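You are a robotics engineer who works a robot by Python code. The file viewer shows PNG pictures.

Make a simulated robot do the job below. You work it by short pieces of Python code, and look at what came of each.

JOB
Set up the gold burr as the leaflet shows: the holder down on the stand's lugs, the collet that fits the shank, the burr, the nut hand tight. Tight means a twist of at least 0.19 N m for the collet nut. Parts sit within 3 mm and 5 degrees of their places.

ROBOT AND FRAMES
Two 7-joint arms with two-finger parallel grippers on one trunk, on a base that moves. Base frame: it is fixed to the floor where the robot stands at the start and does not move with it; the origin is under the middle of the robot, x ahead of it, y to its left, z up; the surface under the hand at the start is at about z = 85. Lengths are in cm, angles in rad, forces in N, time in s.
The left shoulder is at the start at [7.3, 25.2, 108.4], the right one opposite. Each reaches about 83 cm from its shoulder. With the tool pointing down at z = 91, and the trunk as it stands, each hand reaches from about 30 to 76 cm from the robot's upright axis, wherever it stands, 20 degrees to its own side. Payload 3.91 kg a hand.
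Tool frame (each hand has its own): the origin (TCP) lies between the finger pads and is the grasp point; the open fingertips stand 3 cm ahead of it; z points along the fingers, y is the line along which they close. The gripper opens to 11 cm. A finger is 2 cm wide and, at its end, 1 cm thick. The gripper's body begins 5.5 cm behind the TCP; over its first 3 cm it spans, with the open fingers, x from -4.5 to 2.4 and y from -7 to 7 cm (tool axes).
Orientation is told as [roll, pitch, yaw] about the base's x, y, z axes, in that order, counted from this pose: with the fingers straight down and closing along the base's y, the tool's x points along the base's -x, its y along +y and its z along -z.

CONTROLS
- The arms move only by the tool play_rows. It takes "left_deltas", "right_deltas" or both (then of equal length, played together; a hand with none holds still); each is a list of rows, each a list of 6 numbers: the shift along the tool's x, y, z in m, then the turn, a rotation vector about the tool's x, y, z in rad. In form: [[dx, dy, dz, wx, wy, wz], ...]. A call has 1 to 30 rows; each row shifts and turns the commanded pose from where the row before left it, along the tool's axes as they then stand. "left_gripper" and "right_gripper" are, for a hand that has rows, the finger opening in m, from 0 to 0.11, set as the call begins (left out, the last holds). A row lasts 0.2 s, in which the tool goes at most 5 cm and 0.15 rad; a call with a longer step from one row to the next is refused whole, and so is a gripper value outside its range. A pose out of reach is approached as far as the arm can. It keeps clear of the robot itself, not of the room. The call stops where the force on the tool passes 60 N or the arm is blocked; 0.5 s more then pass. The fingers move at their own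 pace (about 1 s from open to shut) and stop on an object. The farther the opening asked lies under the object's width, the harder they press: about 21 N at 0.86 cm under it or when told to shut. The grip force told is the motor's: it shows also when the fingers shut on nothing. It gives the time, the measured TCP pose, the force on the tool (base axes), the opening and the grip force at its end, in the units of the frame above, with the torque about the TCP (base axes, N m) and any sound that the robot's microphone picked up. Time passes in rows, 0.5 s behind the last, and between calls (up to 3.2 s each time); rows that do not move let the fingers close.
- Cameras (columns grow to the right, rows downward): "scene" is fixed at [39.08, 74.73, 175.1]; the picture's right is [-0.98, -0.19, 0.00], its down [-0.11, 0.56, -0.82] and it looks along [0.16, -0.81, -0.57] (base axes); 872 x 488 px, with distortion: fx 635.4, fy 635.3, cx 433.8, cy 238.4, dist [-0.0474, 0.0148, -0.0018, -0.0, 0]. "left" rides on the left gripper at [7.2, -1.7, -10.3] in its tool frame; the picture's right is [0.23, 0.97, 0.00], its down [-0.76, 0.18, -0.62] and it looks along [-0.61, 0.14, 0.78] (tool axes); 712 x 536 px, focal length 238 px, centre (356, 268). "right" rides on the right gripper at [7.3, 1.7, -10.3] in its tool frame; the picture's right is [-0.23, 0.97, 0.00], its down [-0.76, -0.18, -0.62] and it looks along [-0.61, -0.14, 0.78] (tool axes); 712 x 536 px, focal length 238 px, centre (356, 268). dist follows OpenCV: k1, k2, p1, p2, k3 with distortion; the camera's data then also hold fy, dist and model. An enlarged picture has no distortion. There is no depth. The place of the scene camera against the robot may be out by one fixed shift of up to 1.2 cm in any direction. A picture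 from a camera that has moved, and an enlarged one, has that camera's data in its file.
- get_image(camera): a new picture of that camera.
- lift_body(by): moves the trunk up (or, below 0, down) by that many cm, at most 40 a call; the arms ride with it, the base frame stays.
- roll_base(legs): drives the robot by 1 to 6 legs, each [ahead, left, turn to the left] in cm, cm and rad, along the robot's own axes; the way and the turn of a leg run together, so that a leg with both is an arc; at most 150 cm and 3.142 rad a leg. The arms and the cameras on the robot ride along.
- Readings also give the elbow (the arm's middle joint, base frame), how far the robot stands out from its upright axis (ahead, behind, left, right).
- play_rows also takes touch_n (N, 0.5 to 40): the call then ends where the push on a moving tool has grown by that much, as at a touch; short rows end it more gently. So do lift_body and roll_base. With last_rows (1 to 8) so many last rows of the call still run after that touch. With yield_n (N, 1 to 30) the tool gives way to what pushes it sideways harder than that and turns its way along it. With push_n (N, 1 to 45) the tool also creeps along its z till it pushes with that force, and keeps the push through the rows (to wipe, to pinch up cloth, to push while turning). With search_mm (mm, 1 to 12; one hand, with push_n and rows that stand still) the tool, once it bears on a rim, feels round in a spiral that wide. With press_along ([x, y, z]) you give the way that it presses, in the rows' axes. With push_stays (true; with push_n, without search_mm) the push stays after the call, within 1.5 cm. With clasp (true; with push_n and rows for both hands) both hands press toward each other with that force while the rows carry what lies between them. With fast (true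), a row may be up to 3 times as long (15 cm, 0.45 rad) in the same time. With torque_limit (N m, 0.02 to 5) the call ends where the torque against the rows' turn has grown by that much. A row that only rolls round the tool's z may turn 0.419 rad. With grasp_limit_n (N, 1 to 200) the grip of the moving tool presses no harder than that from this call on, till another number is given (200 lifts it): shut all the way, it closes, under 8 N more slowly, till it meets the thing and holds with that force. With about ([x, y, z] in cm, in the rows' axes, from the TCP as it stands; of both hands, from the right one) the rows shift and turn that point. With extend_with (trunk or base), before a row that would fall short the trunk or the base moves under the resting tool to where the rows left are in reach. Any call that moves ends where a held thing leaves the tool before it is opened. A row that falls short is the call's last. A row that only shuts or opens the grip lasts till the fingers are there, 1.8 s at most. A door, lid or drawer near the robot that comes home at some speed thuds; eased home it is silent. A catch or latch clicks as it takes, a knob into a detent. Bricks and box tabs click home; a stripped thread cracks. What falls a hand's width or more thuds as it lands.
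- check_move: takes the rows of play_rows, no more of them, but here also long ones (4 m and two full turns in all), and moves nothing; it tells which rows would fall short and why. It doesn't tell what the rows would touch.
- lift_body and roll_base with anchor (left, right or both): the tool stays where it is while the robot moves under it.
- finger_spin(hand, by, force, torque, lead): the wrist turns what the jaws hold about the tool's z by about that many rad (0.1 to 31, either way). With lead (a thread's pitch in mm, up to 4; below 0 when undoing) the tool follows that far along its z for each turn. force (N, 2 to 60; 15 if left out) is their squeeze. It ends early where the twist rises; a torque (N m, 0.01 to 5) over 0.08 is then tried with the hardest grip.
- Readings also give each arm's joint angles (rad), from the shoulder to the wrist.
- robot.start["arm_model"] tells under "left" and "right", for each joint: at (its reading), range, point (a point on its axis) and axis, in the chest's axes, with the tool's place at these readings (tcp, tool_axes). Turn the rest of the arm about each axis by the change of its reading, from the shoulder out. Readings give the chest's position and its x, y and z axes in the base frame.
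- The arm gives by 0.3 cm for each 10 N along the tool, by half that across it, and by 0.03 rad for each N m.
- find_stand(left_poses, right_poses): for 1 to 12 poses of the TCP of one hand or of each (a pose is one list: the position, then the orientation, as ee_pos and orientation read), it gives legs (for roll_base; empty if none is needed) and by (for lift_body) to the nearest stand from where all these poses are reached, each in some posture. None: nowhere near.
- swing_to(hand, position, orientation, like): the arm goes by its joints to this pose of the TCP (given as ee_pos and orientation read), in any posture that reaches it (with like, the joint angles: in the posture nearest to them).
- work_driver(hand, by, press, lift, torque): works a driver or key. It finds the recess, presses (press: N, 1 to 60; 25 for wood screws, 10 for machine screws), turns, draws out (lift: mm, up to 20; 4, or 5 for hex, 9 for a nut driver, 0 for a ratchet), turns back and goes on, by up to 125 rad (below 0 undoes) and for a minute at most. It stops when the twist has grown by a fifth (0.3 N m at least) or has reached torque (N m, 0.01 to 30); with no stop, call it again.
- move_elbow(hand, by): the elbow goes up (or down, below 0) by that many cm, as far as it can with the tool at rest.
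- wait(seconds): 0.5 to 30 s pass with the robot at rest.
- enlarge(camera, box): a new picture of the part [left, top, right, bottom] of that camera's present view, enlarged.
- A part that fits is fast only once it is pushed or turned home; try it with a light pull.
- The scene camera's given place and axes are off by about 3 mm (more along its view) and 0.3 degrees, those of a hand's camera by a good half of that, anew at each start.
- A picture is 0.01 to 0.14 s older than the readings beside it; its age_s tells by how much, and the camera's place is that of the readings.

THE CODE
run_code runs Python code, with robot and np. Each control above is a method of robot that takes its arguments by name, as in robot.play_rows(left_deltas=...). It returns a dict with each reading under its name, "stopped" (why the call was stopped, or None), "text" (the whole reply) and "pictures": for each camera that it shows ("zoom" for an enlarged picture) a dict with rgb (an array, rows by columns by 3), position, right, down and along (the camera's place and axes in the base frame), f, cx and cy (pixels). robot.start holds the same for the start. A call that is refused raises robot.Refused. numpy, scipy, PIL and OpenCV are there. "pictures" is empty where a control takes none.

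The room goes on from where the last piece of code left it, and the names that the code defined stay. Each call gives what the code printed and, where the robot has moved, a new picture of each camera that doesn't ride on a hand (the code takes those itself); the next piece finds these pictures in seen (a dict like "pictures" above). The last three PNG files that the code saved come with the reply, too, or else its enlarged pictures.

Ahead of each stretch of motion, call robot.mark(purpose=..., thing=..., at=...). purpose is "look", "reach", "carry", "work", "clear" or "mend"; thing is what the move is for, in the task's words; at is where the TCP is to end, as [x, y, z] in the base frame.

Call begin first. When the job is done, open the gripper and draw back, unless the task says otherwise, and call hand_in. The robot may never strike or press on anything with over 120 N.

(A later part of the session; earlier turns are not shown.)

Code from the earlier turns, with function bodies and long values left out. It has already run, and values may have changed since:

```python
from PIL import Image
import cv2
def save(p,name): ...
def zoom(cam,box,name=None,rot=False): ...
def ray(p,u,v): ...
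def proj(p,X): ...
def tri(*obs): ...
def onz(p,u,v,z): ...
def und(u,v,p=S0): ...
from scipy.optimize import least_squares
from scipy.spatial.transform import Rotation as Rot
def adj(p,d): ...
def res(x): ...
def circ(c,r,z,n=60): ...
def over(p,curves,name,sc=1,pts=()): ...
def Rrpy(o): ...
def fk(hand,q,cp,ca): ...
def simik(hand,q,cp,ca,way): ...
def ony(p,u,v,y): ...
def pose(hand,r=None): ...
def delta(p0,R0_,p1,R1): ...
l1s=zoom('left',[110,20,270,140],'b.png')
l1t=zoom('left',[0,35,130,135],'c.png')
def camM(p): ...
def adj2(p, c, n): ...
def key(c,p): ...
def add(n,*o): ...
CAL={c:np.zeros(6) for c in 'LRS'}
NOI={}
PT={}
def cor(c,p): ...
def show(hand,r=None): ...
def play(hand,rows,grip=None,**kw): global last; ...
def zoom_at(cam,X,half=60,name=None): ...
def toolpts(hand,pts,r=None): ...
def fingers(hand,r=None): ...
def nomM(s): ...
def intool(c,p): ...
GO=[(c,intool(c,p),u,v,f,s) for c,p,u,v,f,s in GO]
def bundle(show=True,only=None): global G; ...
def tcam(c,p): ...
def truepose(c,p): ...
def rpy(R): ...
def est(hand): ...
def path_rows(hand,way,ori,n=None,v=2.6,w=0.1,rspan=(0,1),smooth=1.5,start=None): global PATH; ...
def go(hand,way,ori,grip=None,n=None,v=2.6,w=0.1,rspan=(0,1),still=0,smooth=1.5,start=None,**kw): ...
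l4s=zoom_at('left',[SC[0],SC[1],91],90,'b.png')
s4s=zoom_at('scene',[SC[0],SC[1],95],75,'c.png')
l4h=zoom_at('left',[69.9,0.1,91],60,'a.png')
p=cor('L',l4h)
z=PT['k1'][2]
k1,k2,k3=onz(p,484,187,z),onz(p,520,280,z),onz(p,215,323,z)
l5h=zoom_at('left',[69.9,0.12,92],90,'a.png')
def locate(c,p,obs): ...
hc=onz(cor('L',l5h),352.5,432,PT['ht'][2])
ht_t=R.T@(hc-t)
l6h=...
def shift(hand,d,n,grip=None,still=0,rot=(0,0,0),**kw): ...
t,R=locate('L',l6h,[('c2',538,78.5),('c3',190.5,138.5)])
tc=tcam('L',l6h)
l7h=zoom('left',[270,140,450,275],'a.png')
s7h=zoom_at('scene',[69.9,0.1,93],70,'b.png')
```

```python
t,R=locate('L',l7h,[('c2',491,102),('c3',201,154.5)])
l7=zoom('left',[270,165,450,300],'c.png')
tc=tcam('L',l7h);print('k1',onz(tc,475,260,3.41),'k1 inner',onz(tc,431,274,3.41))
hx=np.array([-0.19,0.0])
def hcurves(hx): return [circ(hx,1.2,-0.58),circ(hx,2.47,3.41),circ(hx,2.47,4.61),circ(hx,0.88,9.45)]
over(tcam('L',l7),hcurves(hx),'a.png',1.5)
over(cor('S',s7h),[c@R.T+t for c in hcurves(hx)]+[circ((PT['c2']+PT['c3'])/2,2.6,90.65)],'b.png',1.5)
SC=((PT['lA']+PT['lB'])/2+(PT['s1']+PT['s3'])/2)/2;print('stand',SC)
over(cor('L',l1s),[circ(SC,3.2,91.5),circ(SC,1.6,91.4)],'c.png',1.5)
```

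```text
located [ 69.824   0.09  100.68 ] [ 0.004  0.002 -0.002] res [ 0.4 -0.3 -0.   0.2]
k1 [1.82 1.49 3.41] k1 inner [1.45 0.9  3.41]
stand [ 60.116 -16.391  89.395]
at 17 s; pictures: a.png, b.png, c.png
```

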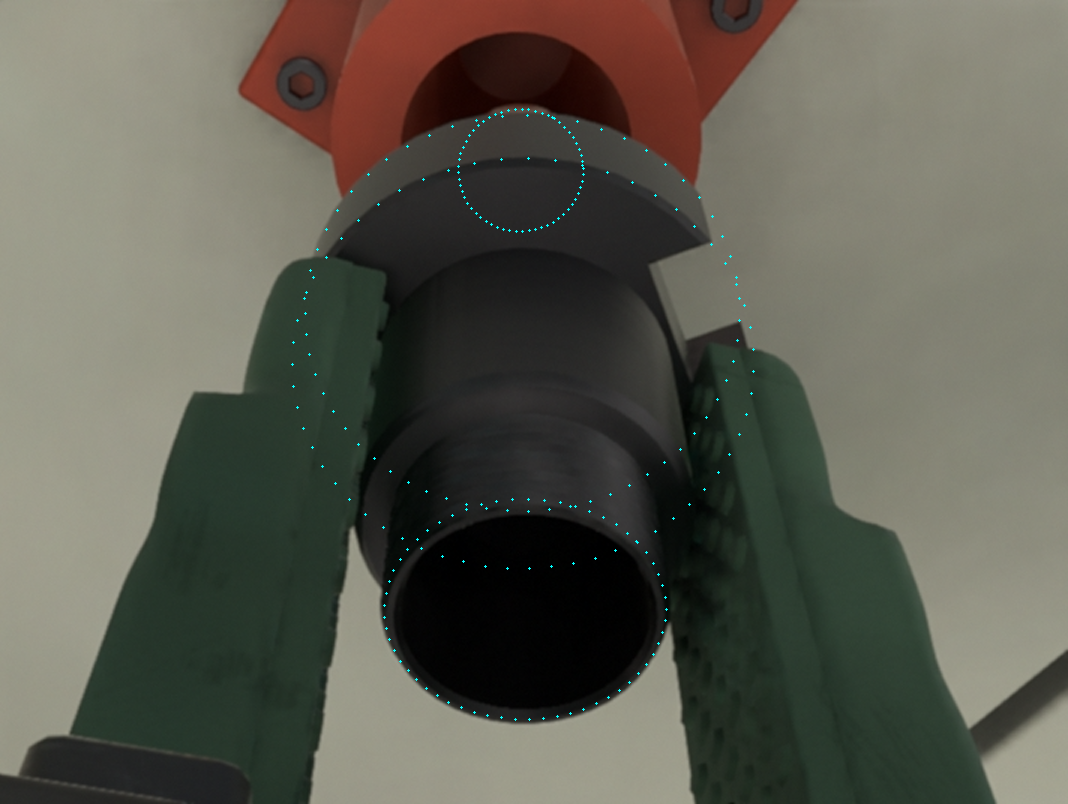

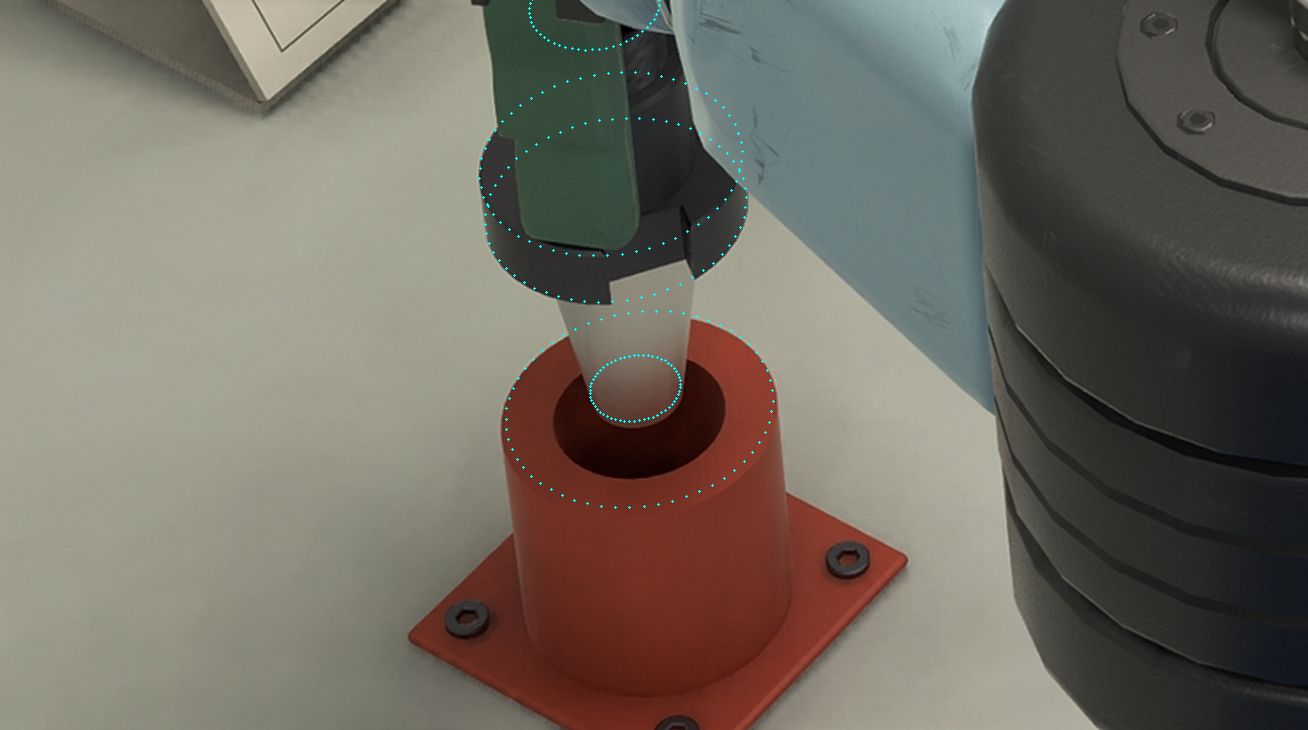

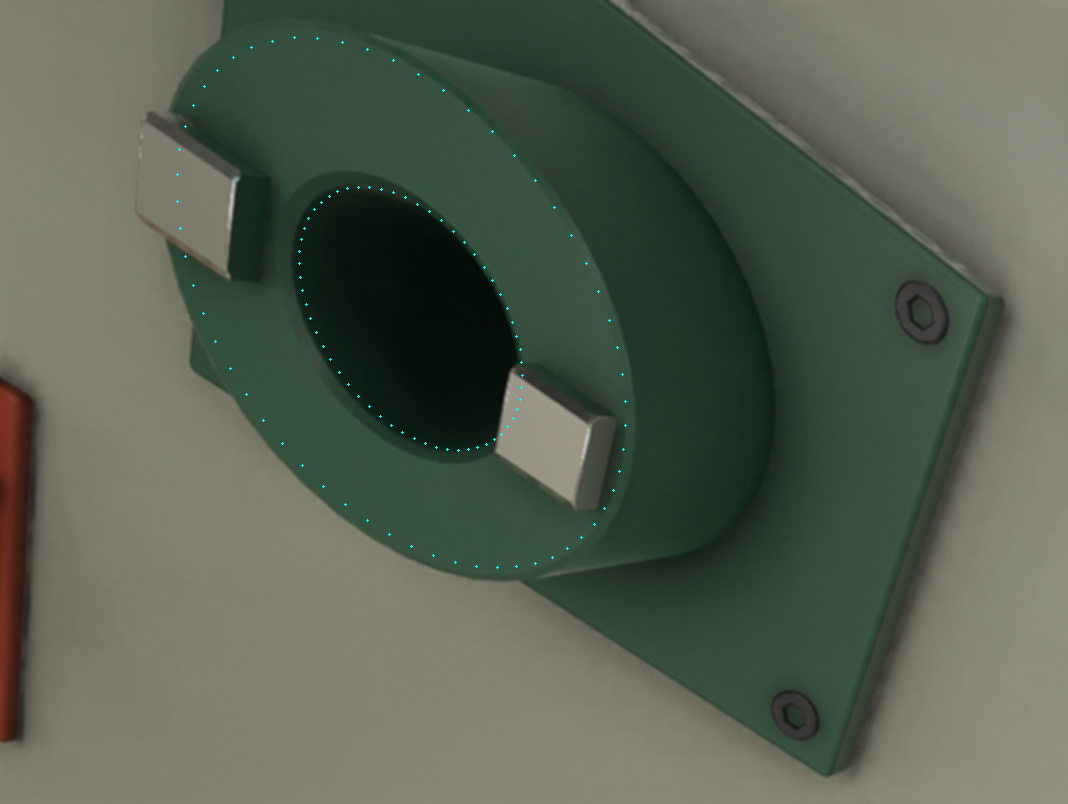

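```python
yaw=np.radians(68.17-124.3);Rg=Rrpy([0,0,yaw]);hx=np.array([-0.2,0.0]);T=SC-Rg@np.r_[hx,0];print(T)
robot.mark(purpose='carry',thing='holder',at=[float(T[0]),float(T[1]),96.2])
rows=path_rows('left',[[t[0],t[1],103.6],[T[0],T[1],104.0],[T[0],T[1],99.0]],[0,0,yaw],n=18,rspan=(0.08,0.85),smooth=1.1,start=(t,R));print(PATH)
r=play('left',rows+[[0]*6]*0)
t,R=est('left');print(t,rpy(R))
L8=robot.get_image(camera='left')['pictures']['left'];save(L8,'a.png')
l8=zoom('left',[240,85,480,265],'b.png')
s8=zoom_at('scene',[SC[0],SC[1],95],75,'c.png')
```

```text
[ 60.004 -16.225  89.395]
[[ 69.824   0.09  100.68 ]
 [ 69.82    0.084 101.29 ]
 [ 69.795   0.042 102.171]
 [ 69.639  -0.217 103.075]
 [ 69.139  -1.049 103.558]
 [ 68.335  -2.385 103.659]
 [ 67.416  -3.911 103.698]
 [ 66.437  -5.538 103.738]
 [ 65.417  -7.231 103.779]
 [ 64.378  -8.958 103.822]
 [ 63.339 -10.685 103.864]
 [ 62.319 -12.379 103.906]
 [ 61.342 -14.003 103.942]
 [ 60.497 -15.405 103.831]
 [ 60.08  -16.099 103.031]
 [ 60.009 -16.217 101.738]
 [ 60.004 -16.224 100.546]
 [ 60.004 -16.225  99.618]
 [ 60.004 -16.225  99.   ]]
left t 21.4 pos [60.02, -16.35, 98.97] ori [-0.003, -0.003, -0.975] F [0.5, 0.0, -4.2] T [-0.01, -0.01, 0.02] w 3.18 g 21.4 elbow [53.6, 13.95, 120.31] q [1.85, 0.267, -1.635, 1.717, 1.534, -1.499, 0.48] stopped None
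   left joints allow a turn about the tool's z of [3.491, -2.443]
[ 60.119 -16.33   99.179] [-0.002 -0.004 -0.976]
at 21 s; pictures: scene, a.png, b.png, c.png
```

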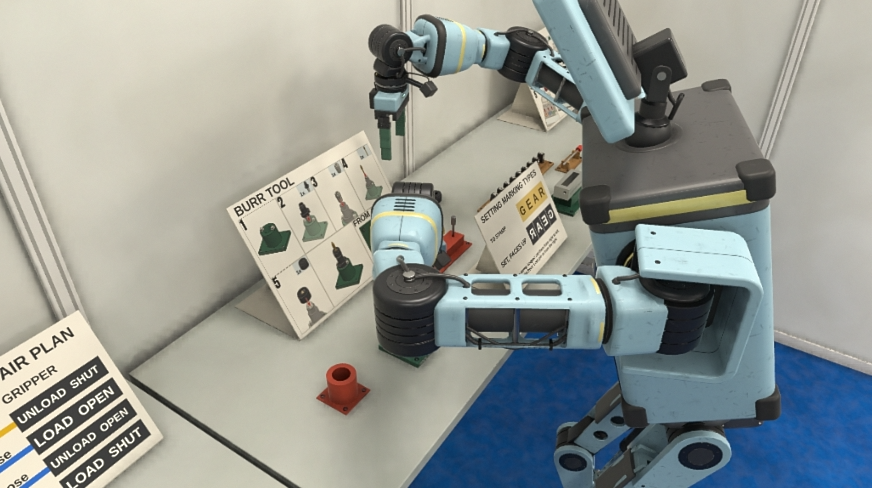

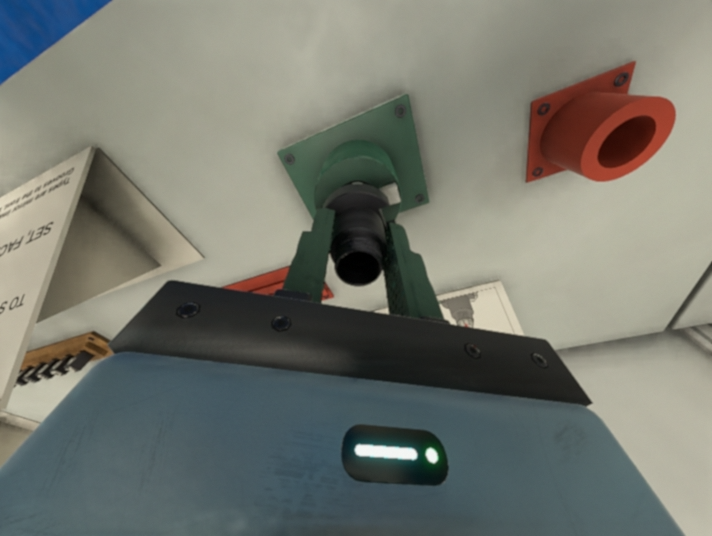

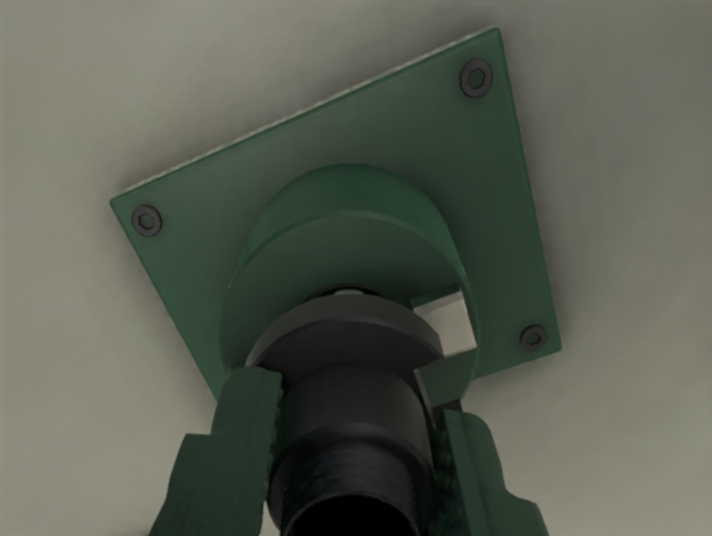

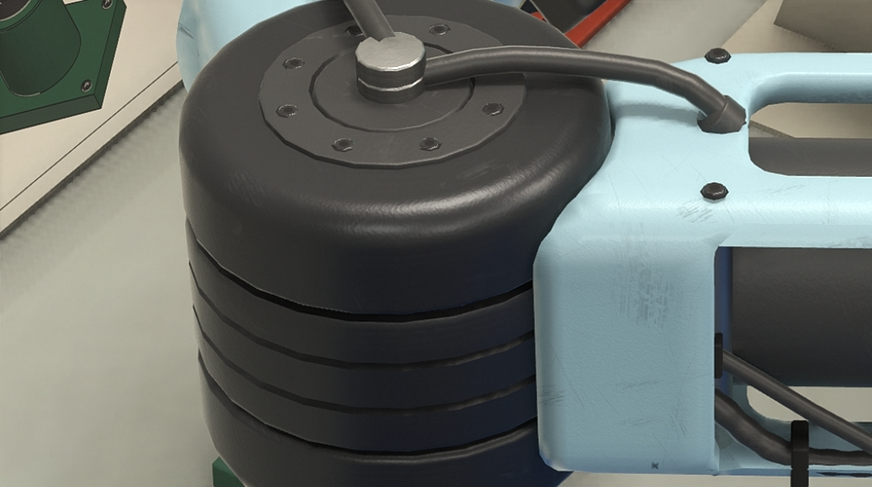

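```python
add('s1',('L',l8,146.5,220.5));add('s2',('L',l8,476.5,78));add('s3',('L',l8,533.5,337.5))
l8c=zoom('left',[505,50,705,200],'b.png')
l8h=zoom('left',[270,165,450,300],'c.png')
bundle(False,['s1','s2','s3','lA','lB']);t,R=truepose('L',l8);print(t,rpy(R))
SC=((PT['lA']+PT['lB'])/2+(PT['s1']+PT['s3'])/2)/2;print('stand',SC,'holder axis',t+R@[-0.19,0,4.6])
tc=tcam('L',l8);print('k1',onz(tc,444,357,3.41),'k2b',onz(tc,460,398,4.61),'before',onz(tcam('L',l7h),494,313,4.61))
p=cor('L',l8);eu=np.array([np.cos(np.radians(-21.83)),np.sin(np.radians(-21.83)),0]);ev=np.cross([0,0,1],eu)
def uv(X): return np.array([(X-SC)@eu,(X-SC)@ev,X[2]])
print('lug',uv(onz(p,461,291,92.28)),uv(onz(p,463,299,92.43)),uv(onz(p,476,347,92.43)))
print('slot',uv(t+R@onz(tc,444,357,3.41)),uv(t+R@onz(tc,460,398,4.61)))
print(proj(cor('L',l8c),[PT['c1'],PT['c2'],PT['c3']]))
over(tcam('L',l8h),hcurves([-0.19,0]),'a.png',1.5)
```

```text
cost 45.29190169830912 dof 139 G [ 2.269 -6.413  2.524  4.601  0.951  2.934  0.082]
L [-0.142 -0.106  0.265] [ 0.572 -1.282 -1.392] sd [0.019 0.048 0.096]
R [-0.143  0.007 -0.178] [-1.228  1.432  0.111] sd [0.02  0.049 0.098]
S [-0.019  0.47  -0.549] [ 0.273  3.973 -6.905] sd [0.252 0.25  0.255]
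s1 [ 54.612 -19.687  86.411] [0.056 0.038 0.122] 0.7
s2 [ 58.417 -10.23   86.438] [0.055 0.032 0.121] 1.1
s3 [ 65.64  -13.146  86.428] [0.06  0.035 0.123] 1.2
lA [ 59.128 -18.712  92.492] [0.055 0.036 0.117] 3.7
lB [ 61.049 -14.086  92.475] [0.053 0.032 0.115] 0.9
[ 60.059 -16.287  99.156] [-0.002 -0.004 -0.976]
stand [ 60.107 -16.408  89.452] holder axis [ 60.169 -16.465  94.557]
k1 [1.85 1.45 3.41] k2b [0.52 2.41 4.61] before [0.52 2.4  4.61]
lug [-0.657  3.074 92.28 ] [-0.514  3.066 92.43 ] [ 0.759  3.06  92.43 ]
slot [-0.802  2.319 95.736] [ 0.841  2.364 94.539]
[[137.789 209.248]
 [415.224 103.424]
 [117.136 434.178]]
at 21 s; pictures: b.png, c.png, a.png
```

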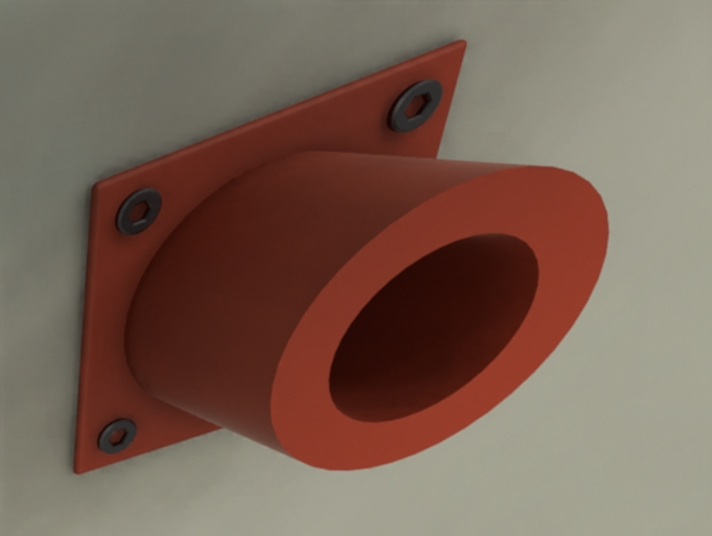

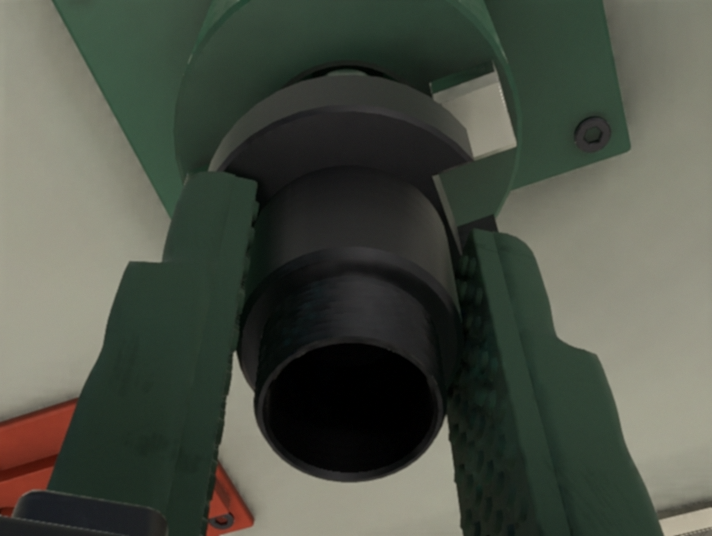

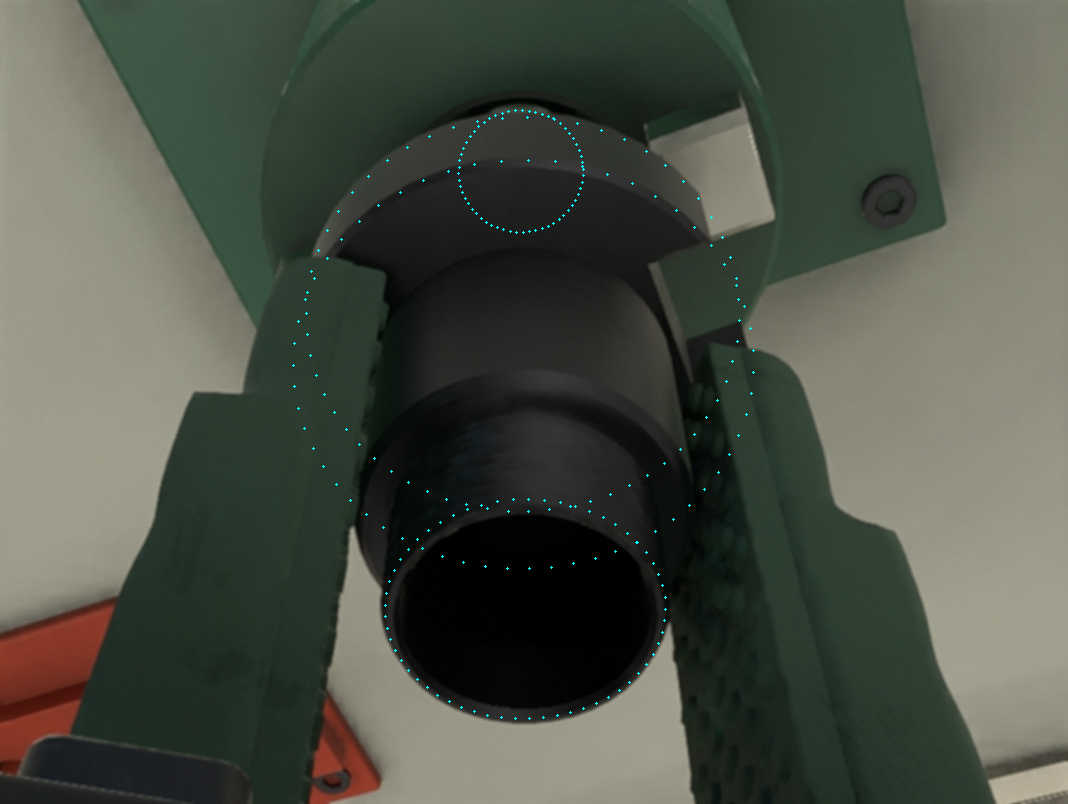

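```python
add('c1',('L',l8c,138.5,211));add('c2',('L',l8c,415,106));add('c3',('L',l8c,117.5,436))
def rows_base(hand,steps):
    t,R=pose(hand);out=[]
    for s in steps:
        s=np.array(list(s)+[0]*(6-len(s)),float);w=R.T@s[3:];out.append(list(R.T@s[:3]/100)+list(w));R=R@Rot.from_rotvec(w).as_matrix()
    return out
steps=[[-0.025,0.02,-0.45,0,0,-0.007]]*2+[[0,0,-0.4]]*2+[[0,0,-0.25]]*3+[[0,0,-0.12]]*7
r=play('left',rows_base('left',steps),touch_n=8)
print(r['text'][-400:]);t,R=est('left');print(t,rpy(R))
l9h=zoom('left',[270,165,450,300],'a.png')
l9=zoom('left',[240,85,480,265],'b.png')
```

```text
left t 24.5 pos [60.1, -16.22, 96.19] ori [0.0, -0.003, -0.992] F [-0.3, -0.8, -3.2] T [-0.07, 0.01, -0.01] w 3.18 g 20.9 elbow [53.46, 13.67, 118.56] q [1.805, 0.264, -1.663, 1.707, 1.484, -1.47, 0.464] stopped stopped in row 13 (left hand): the force on the tool changed by as much as was asked; the commanded pose now lies on the row's line, as far along as the tool got
   left joints allow a turn about the tool's z of [3.316, -2.618]
   stopped in row 13 (left hand) the force on the tool changed by as much as was asked; the commanded pose now lies on the row's line, as far along as the tool got
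 left (down, up): [-46.8, 4.6]
robot x, y, heading: [16.57, -16.9, -0.005]
stands out: [59.2, 28.0, 36.7, 52.0]
chest position: [18.66, -17.14, 121.87]
chest axes: [[0.9532, -0.0038, -0.3023], [0.004, 1.0, 0.0], [0.3023, -0.0012, 0.9532]]
stopped in row 13 (left hand): the force on the tool changed by as much as was asked; the commanded pose now lies on the row's line, as far along as the tool got
[ 60.034 -16.162  96.425] [ 0.002 -0.003 -0.991]
at 24 s; pictures: scene, a.png, b.png
```

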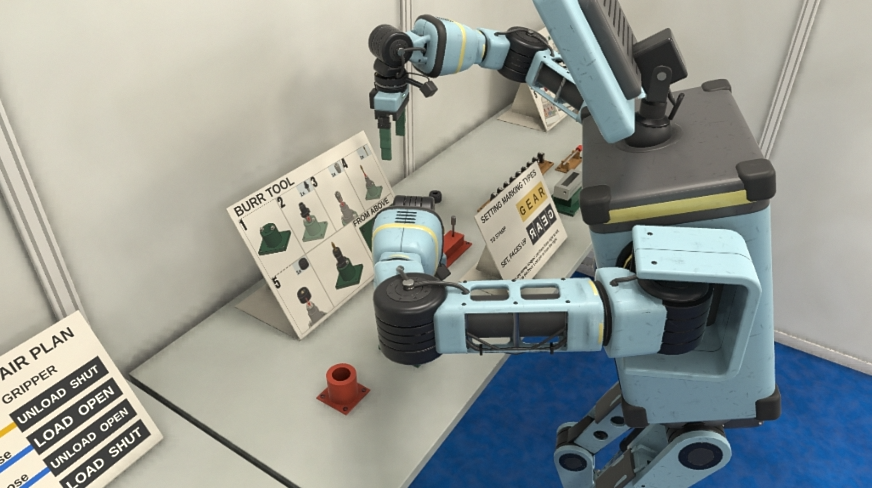

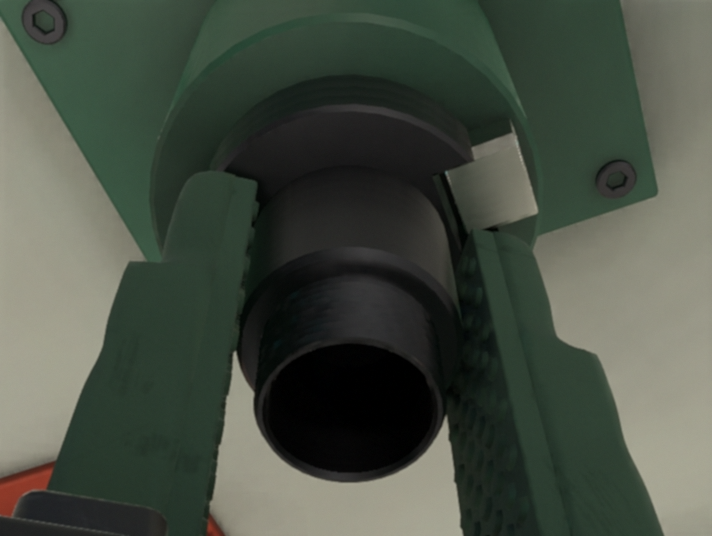

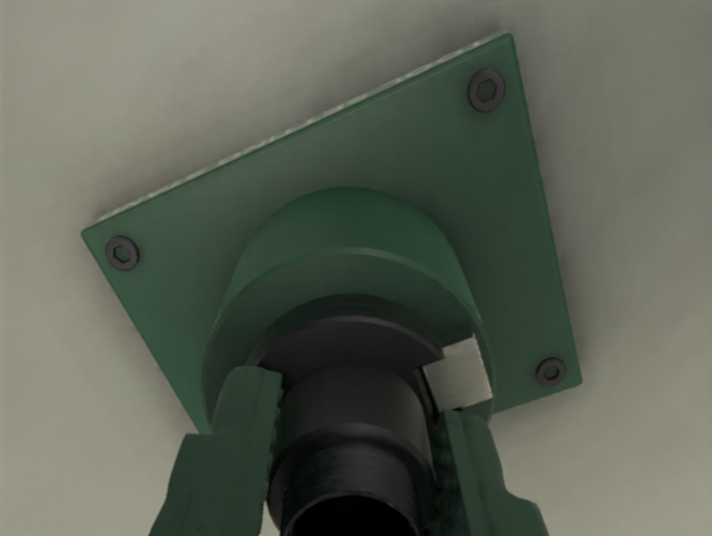

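```python
t,R=locate('L',l9,[('s1',122,253),('s2',487,90),('s3',551,372)])
robot.mark(purpose='work',thing='holder',at=[60.05,-16.25,96.2])
r=shift('left',[0,0,-0.32],2,still=2)
t,R=est('left');print(t)
if r['left_mean force'][2]>1.5:
    robot.mark(purpose='clear',thing='holder',at=[73.7,1.1,101.5])
    r=play('left',[[0]*6],grip=0.055)
l10=zoom('left',[240,105,480,285],'a.png')
h=PT['cm'];cs=[circ(h,0.78,h[2]),circ(h,1.05,h[2]-0.7),circ(h,1.05,h[2]-1.0),circ(h,0.88,h[2]-2.3)]
over(cor('L',l1t),cs,'b.png',1.5)
over(cor('S',s4s),cs,'c.png',3);Image.open('c.png').crop((1000,0,1700,400)).save('c.png')
```

```text
located [ 60.034 -16.238  96.407] [ 0.002 -0.003 -0.991] res [ 0.3  0.3 -0.5 -0.   0.1 -0.1]
left t 25.3 pos [60.07, -16.23, 96.19] ori [0.0, -0.003, -0.992] F [-1.0, 0.9, 1.8] T [0.06, -0.13, -0.01] w 3.18 g 20.8 elbow [53.46, 13.67, 118.56] q [1.805, 0.264, -1.663, 1.707, 1.482, -1.47, 0.464] stopped None
   left_mean force [-0.07, 0.48, 2.23]
   right_mean force [0.3, -0.14, -0.35]
   left joints allow a turn about the tool's z of [3.316, -2.618]
[ 60.002 -16.182  96.425]
left t 26.8 pos [60.08, -16.24, 96.21] ori [0.0, -0.003, -0.992] F [1.0, 0.2, 0.2] T [0.01, 0.02, 0.02] w 5.46 g 0.1 elbow [53.46, 13.67, 118.56] q [1.805, 0.264, -1.662, 1.707, 1.482, -1.47, 0.464] stopped None
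   left_mean force [-0.11, -0.02, -0.62]
   right_mean force [0.02, -0.22, -0.33]
   left joints allow a turn about the tool's z of [3.316, -2.618]
at 27 s; pictures: scene, a.png, b.png, c.png
```

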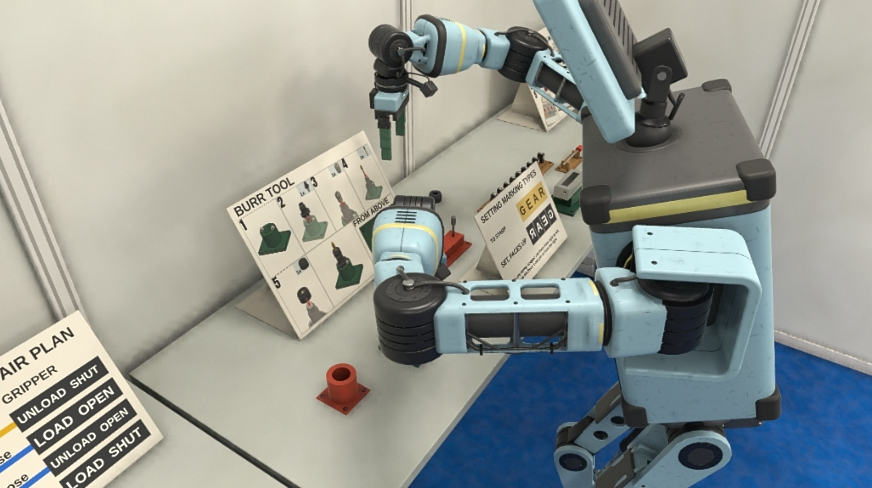

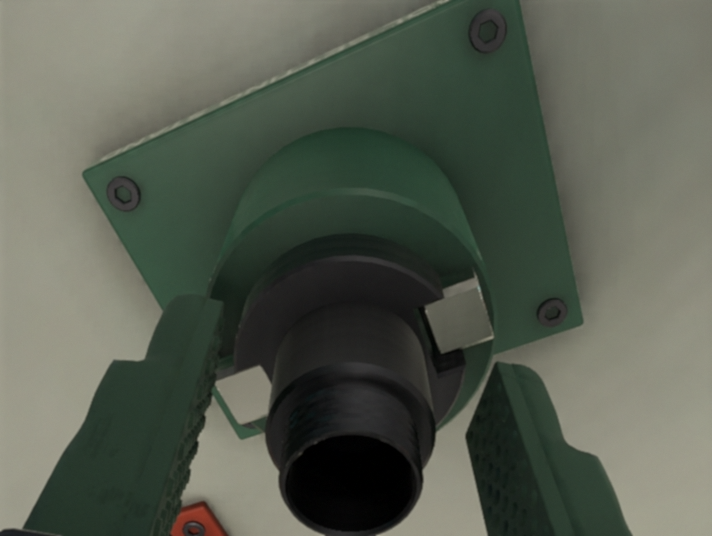

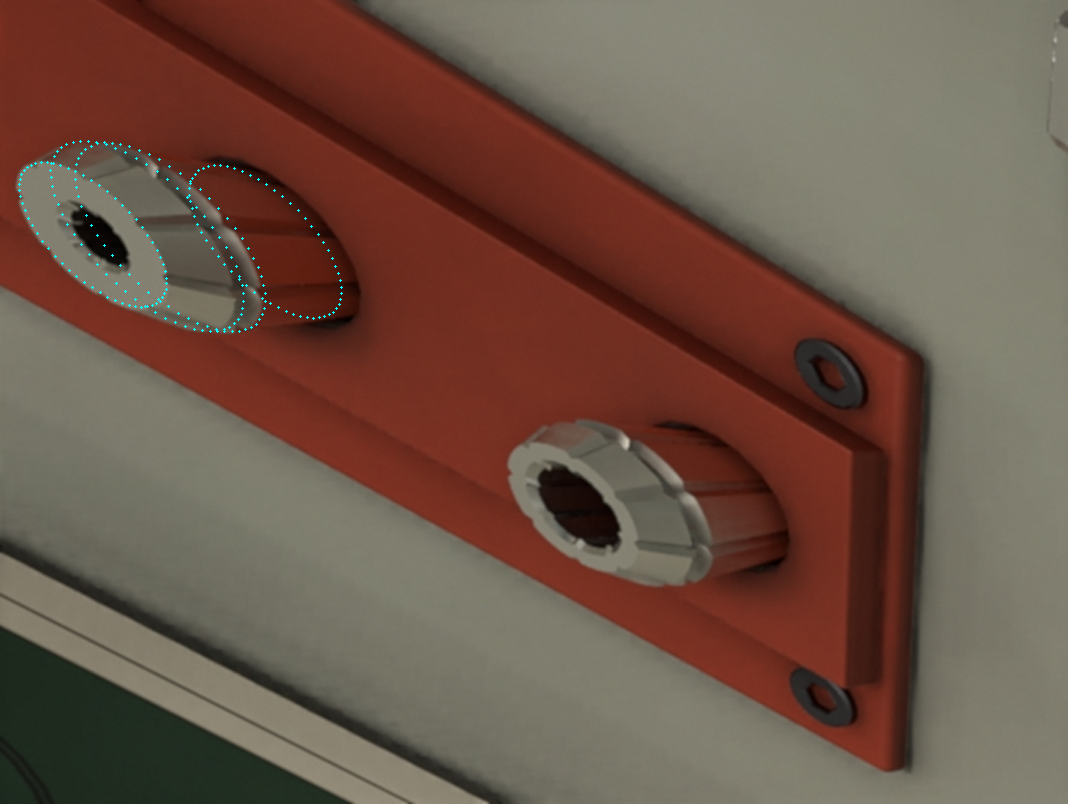

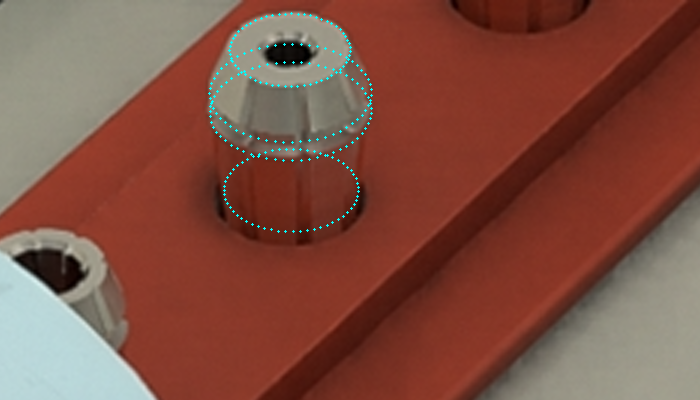

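```python
bundle(False,['cm','gt','nt'])
cm=PT['cm'];YC=-0.38
robot.mark(purpose='reach',thing='collet that fits the shank',at=[float(cm[0]),float(cm[1]),90.3])
tl,Rl=est('left')
rl=path_rows('left',[[tl[0],tl[1],102.2],[73.7,1.3,101.5]],[0,0,-0.99],n=14,smooth=1.0)
rr=path_rows('right',[[cm[0]+1,cm[1]-1.2,102],[cm[0],cm[1],93.5]],[0,0,YC],n=14,smooth=2.0,rspan=(0,0.8))
fl=lambda rows:[[float(x) for x in r] for r in rows]
last=robot.play_rows(left_deltas=fl(rl),right_deltas=fl(rr),right_gripper=0.038);show('left');show('right')
for hn in('left','right'):
    t,R=est(hn);print(t,rpy(R))
L11=robot.get_image(camera='left')['pictures']['left'];save(L11,'a.png')
r11=zoom('right',[236,105,476,285],'b.png')
s11=zoom_at('scene',[61,-24,93],90,'c.png')
```

```text
cost 46.429695537699196 dof 145 G [ 2.27  -6.416  2.527  4.607  0.952  2.934  0.085]
L [-0.143 -0.108  0.255] [ 0.318 -1.244 -1.549] sd [0.019 0.048 0.096]
R [-0.142  0.006 -0.19 ] [-1.376  1.354  0.206] sd [0.019 0.049 0.098]
S [-0.012  0.46  -0.529] [ 0.245  3.962 -6.609] sd [0.251 0.249 0.247]
lA [ 59.125 -18.71   92.507] [0.056 0.036 0.116] 3.8
gt [ 60.063 -46.014  94.291] [0.061 0.053 0.122] 1.2
nt [ 66.6   -71.628  87.317] [0.087 0.147 0.176] 0.5
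cm [ 64.139 -35.827  88.737] [0.062 0.045 0.12 ] 0.6
left t 30.0 pos [73.61, 1.27, 101.1] ori [-0.001, -0.003, -0.992] F [0.0, 0.1, -0.1] T [0.0, 0.01, -0.01] w 5.46 g 0.0 elbow [50.57, 22.17, 120.9] q [1.878, 0.532, -1.6, 1.374, 1.574, -1.539, -0.147] stopped None
   left joints allow a turn about the tool's z of [2.793, -3.142]
   right joints allow a turn about the tool's z of [4.712, -1.222]
right t 30.0 pos [63.96, -35.94, 93.59] ori [0.0, 0.0, -0.382] F [-0.4, 0.1, -0.5] T [-0.02, 0.01, -0.02] w 3.76 g 0.1 elbow [48.06, -61.15, 120.64] q [1.895, 0.681, -1.848, 1.789, -1.618, 1.306, -1.653] stopped None
   left joints allow a turn about the tool's z of [2.793, -3.142]
   right joints allow a turn about the tool's z of [4.712, -1.222]
[ 73.673   1.236 101.204] [ 0.    -0.002 -0.991]
[ 64.078 -35.911  93.635] [ 0.    -0.001 -0.381]
at 30 s; pictures: scene, a.png, b.png, c.png
```

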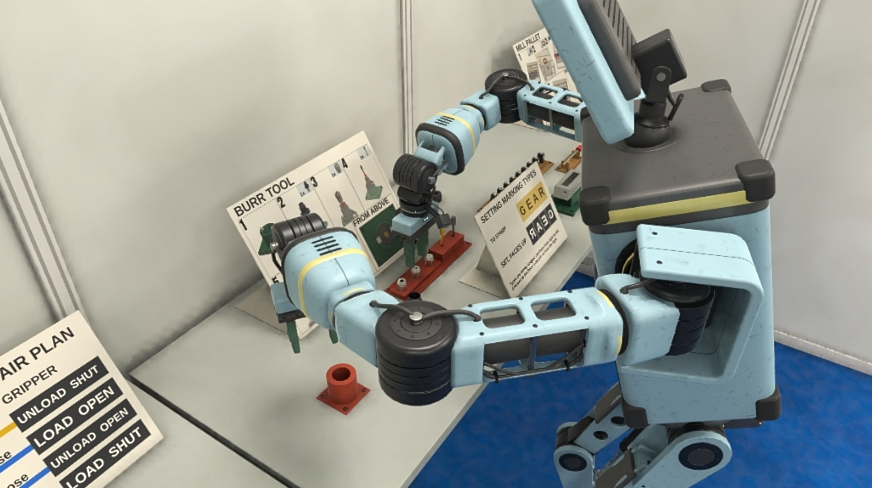

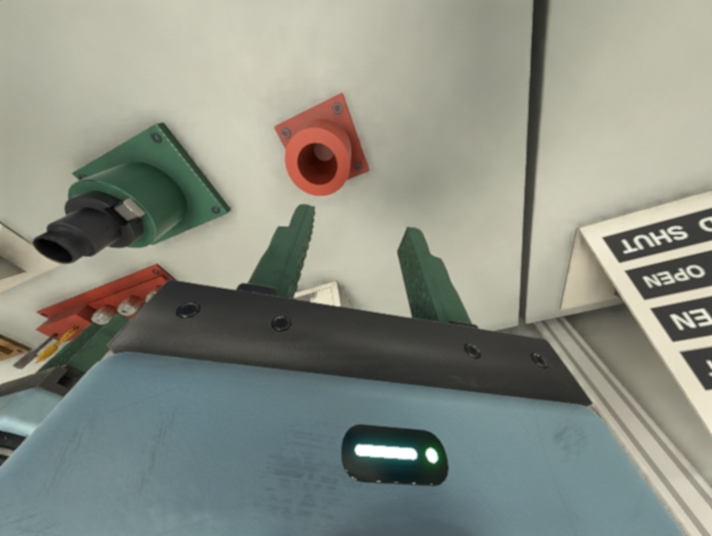

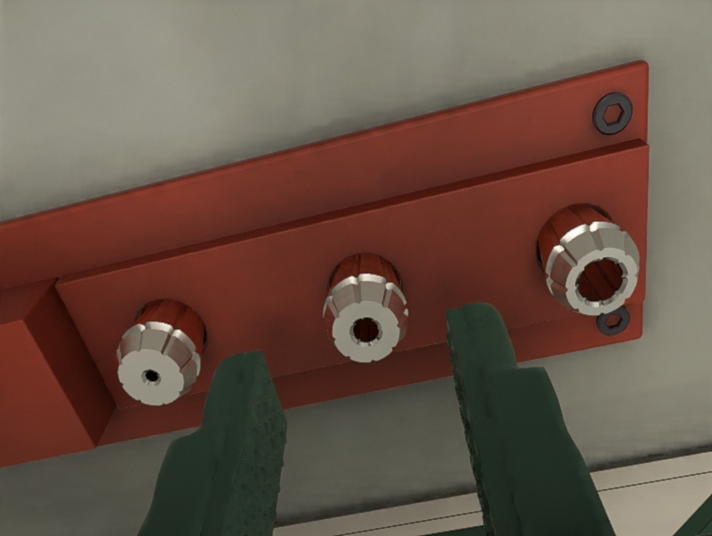

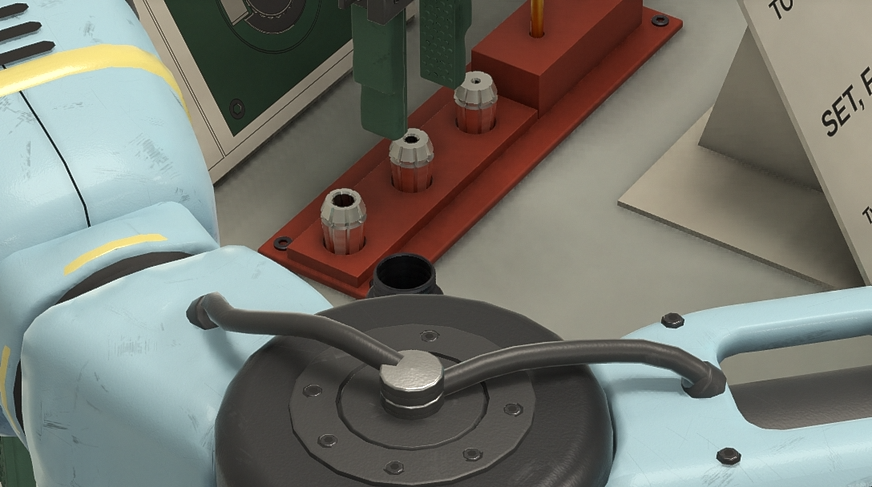

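```python
l11=zoom('left',[0,110,240,290],'a.png');l11h=zoom('left',[0,190,148,301],'b.png')
add('cm',('R',r11,365.5,330.5));add('cb',('R',r11,601,281));add('cs',('R',r11,151.5,376.5));add('t1',('R',r11,612.5,114));add('t2',('R',r11,613,320))
GO+= [('R',intool('R',r11),262,352,lambda g:[g[4],-1.89-g[6],g[5]],2),('R',intool('R',r11),447,310,lambda g:[g[4],1.89+g[6],g[5]],2)]
bundle(False,['cm','gt','nt']);t,R=truepose('R',r11);print(t,rpy(R),R.T@(PT['cm']-t))
print(proj(cor('L',l11),[PT['s1'],PT['s2'],PT['s3'],PT['t1']]))
```

```text
cost 49.18035795194271 dof 159 G [ 2.289 -6.427  2.521  4.595  0.951  2.934  0.085]
L [-0.138 -0.114  0.252] [-0.276 -1.176 -1.67 ] sd [0.018 0.048 0.09 ]
R [-0.147  0.001 -0.193] [-1.689  1.321  0.132] sd [0.018 0.048 0.092]
S [ 0.017  0.474 -0.583] [ 0.281  3.634 -6.345] sd [0.249 0.249 0.243]
lA [ 59.142 -18.715  92.483] [0.05  0.034 0.111] 3.8
gt [ 60.085 -46.039  94.264] [0.054 0.048 0.114] 1.2
nt [ 66.634 -71.68   87.281] [0.079 0.139 0.166] 0.5
cm [ 64.163 -35.846  88.702] [0.055 0.039 0.113] 0.6
[ 64.037 -35.9    93.663] [ 0.    -0.    -0.381] [-0.094  0.095  4.96 ]
[[246.526 202.666]
 [461.082  80.367]
 [638.749 296.61 ]
 [460.557 481.098]]
at 30 s; pictures: a.png, b.png
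```

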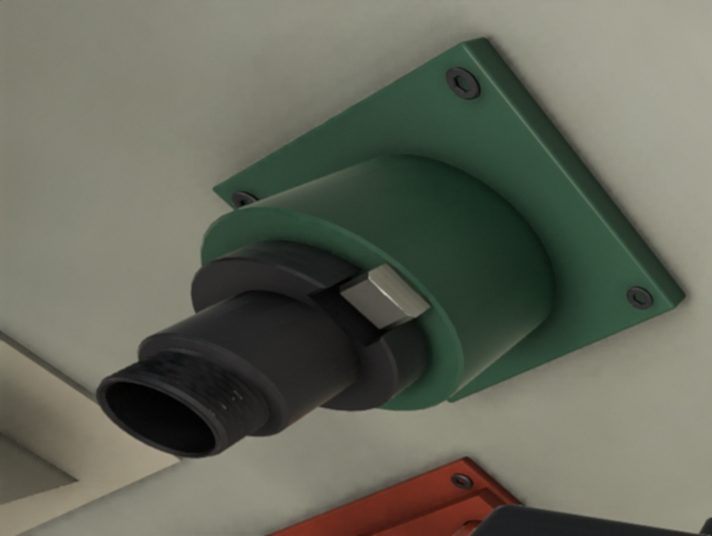

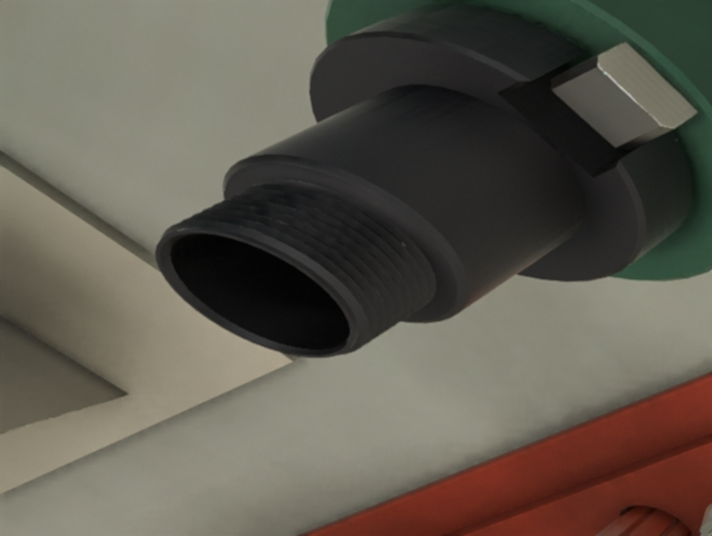

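```python
add('s2',('L',l11,462.5,82.5));add('s3',('L',l11,639.5,298));add('t1',('L',l11,461.5,481.5))
robot.mark(purpose='reach',thing='collet that fits the shank',at=[64.16,-35.85,90.3])
r=go('right',[[PT['cm'][0],PT['cm'][1],90.28]],[0,0,YC],n=4,start=(t,R))
r12=zoom('right',[236,105,476,285],'a.png')
def blob(p,uv0,rad=22,thr=None):
    # centre of a dark grey screw head near uv0
    im=p['rgb'].astype(float);u,v=[int(round(x)) for x in uv0];w=int(rad*1.6)
    sub=im[max(v-w,0):v+w,max(u-w,0):u+w];sat=(sub.max(2)-sub.min(2))/(sub.max(2)+1)
    m=(cv2.GaussianBlur(sat,(0,0),1)<(thr or np.median(sat[[0,-1]])*0.55)).astype(np.uint8)
    cs,_=cv2.findContours(m,cv2.RETR_EXTERNAL,cv2.CHAIN_APPROX_NONE);c=max(cs,key=cv2.contourArea);e=cv2.fitEllipse(c)
    return e[0][0]+max(u-w,0),e[0][1]+max(v-w,0)
q=proj(cor('R',r12),PT['t1']);b=blob(r12,q,26);print(q,b)
t,R=locate('R',r12,[('t1',*b)]);d=R.T@(PT['cm']-t);print(d,proj(cor('R',r12),[PT['cm'],PT['cb'],PT['cs']]))
s12=zoom_at('scene',[64,-35.8,89],70,'b.png')
```

```text
right t 31.2 pos [64.2, -35.8, 90.06] ori [0.001, 0.0, -0.382] F [0.3, -0.2, -0.4] T [0.0, 0.0, -0.03] w 3.76 g 0.0 elbow [48.57, -60.46, 118.89] q [1.831, 0.66, -1.869, 1.745, -1.67, 1.253, -1.656] stopped None
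   right joints allow a turn about the tool's z of [4.712, -1.222]
[657.99  137.882] (658.32421875, 144.96599578857422)
located [ 64.221 -35.872  90.139] [ 0.003  0.002 -0.381] res [-0.1 -0.4]
[ 0.062 -0.002  1.437] [[361.224 405.724]
 [646.154 349.138]
 [105.403 456.696]]
at 31 s; pictures: scene, a.png, b.png
```

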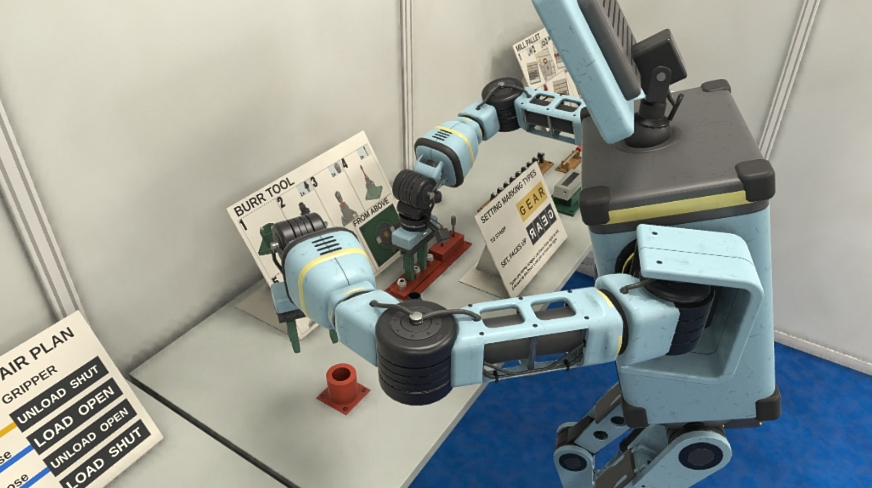

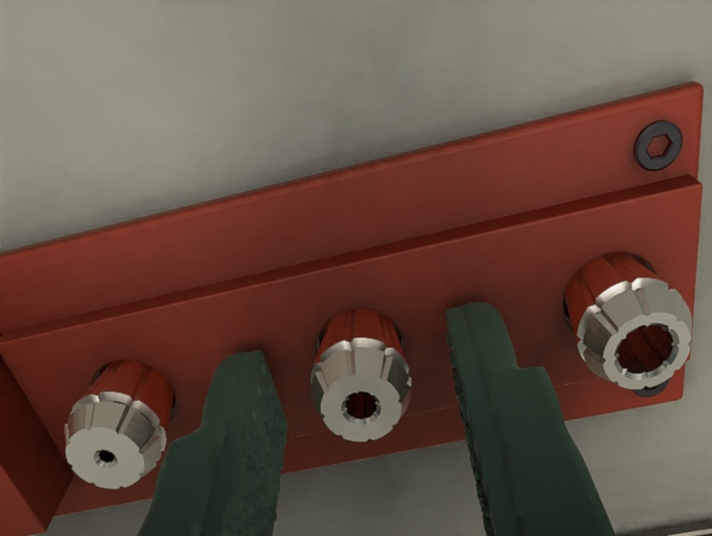

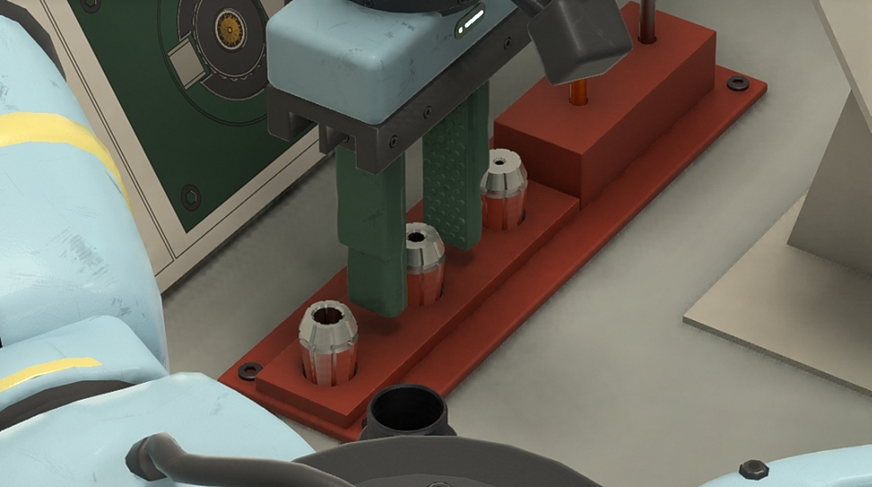

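```python
add('cm',('R',r12,361,405));add('cb',('R',r12,645,349));add('cs',('R',r12,105.5,457));add('t1',('R',r12,658.3,145))
r=play('right',[[0]*6]*2,grip=0.0)
r13=zoom('right',[290,180,410,270],'a.png')
robot.mark(purpose='carry',thing='collet that fits the shank',at=[60.15,-16.42,100.2])
r=shift('right',[0,0,1.8],4,touch_n=4)
r14=zoom('right',[290,180,410,270],'b.png')
s14=zoom_at('scene',[64,-35.8,89],70,'c.png')
```

```text
right t 31.9 pos [64.21, -35.81, 90.05] ori [0.001, 0.0, -0.382] F [0.2, -0.3, 0.3] T [0.01, -0.01, -0.01] w 2.0 g 21.1 elbow [48.57, -60.46, 118.89] q [1.831, 0.66, -1.869, 1.745, -1.67, 1.253, -1.656] stopped None
   left_mean force [-0.32, -0.04, -0.11]
   right_mean force [0.19, -0.21, 0.1]
   right joints allow a turn about the tool's z of [4.712, -1.222]
right t 33.2 pos [64.17, -35.77, 92.0] ori [0.001, 0.0, -0.382] F [0.0, 0.0, 0.1] T [0.03, 0.01, -0.02] w 2.0 g 20.2 elbow [48.36, -60.8, 119.75] q [1.859, 0.668, -1.85, 1.765, -1.646, 1.286, -1.655] stopped None
   right joints allow a turn about the tool's z of [4.712, -1.222]
at 33 s; pictures: scene, a.png, b.png, c.png
```

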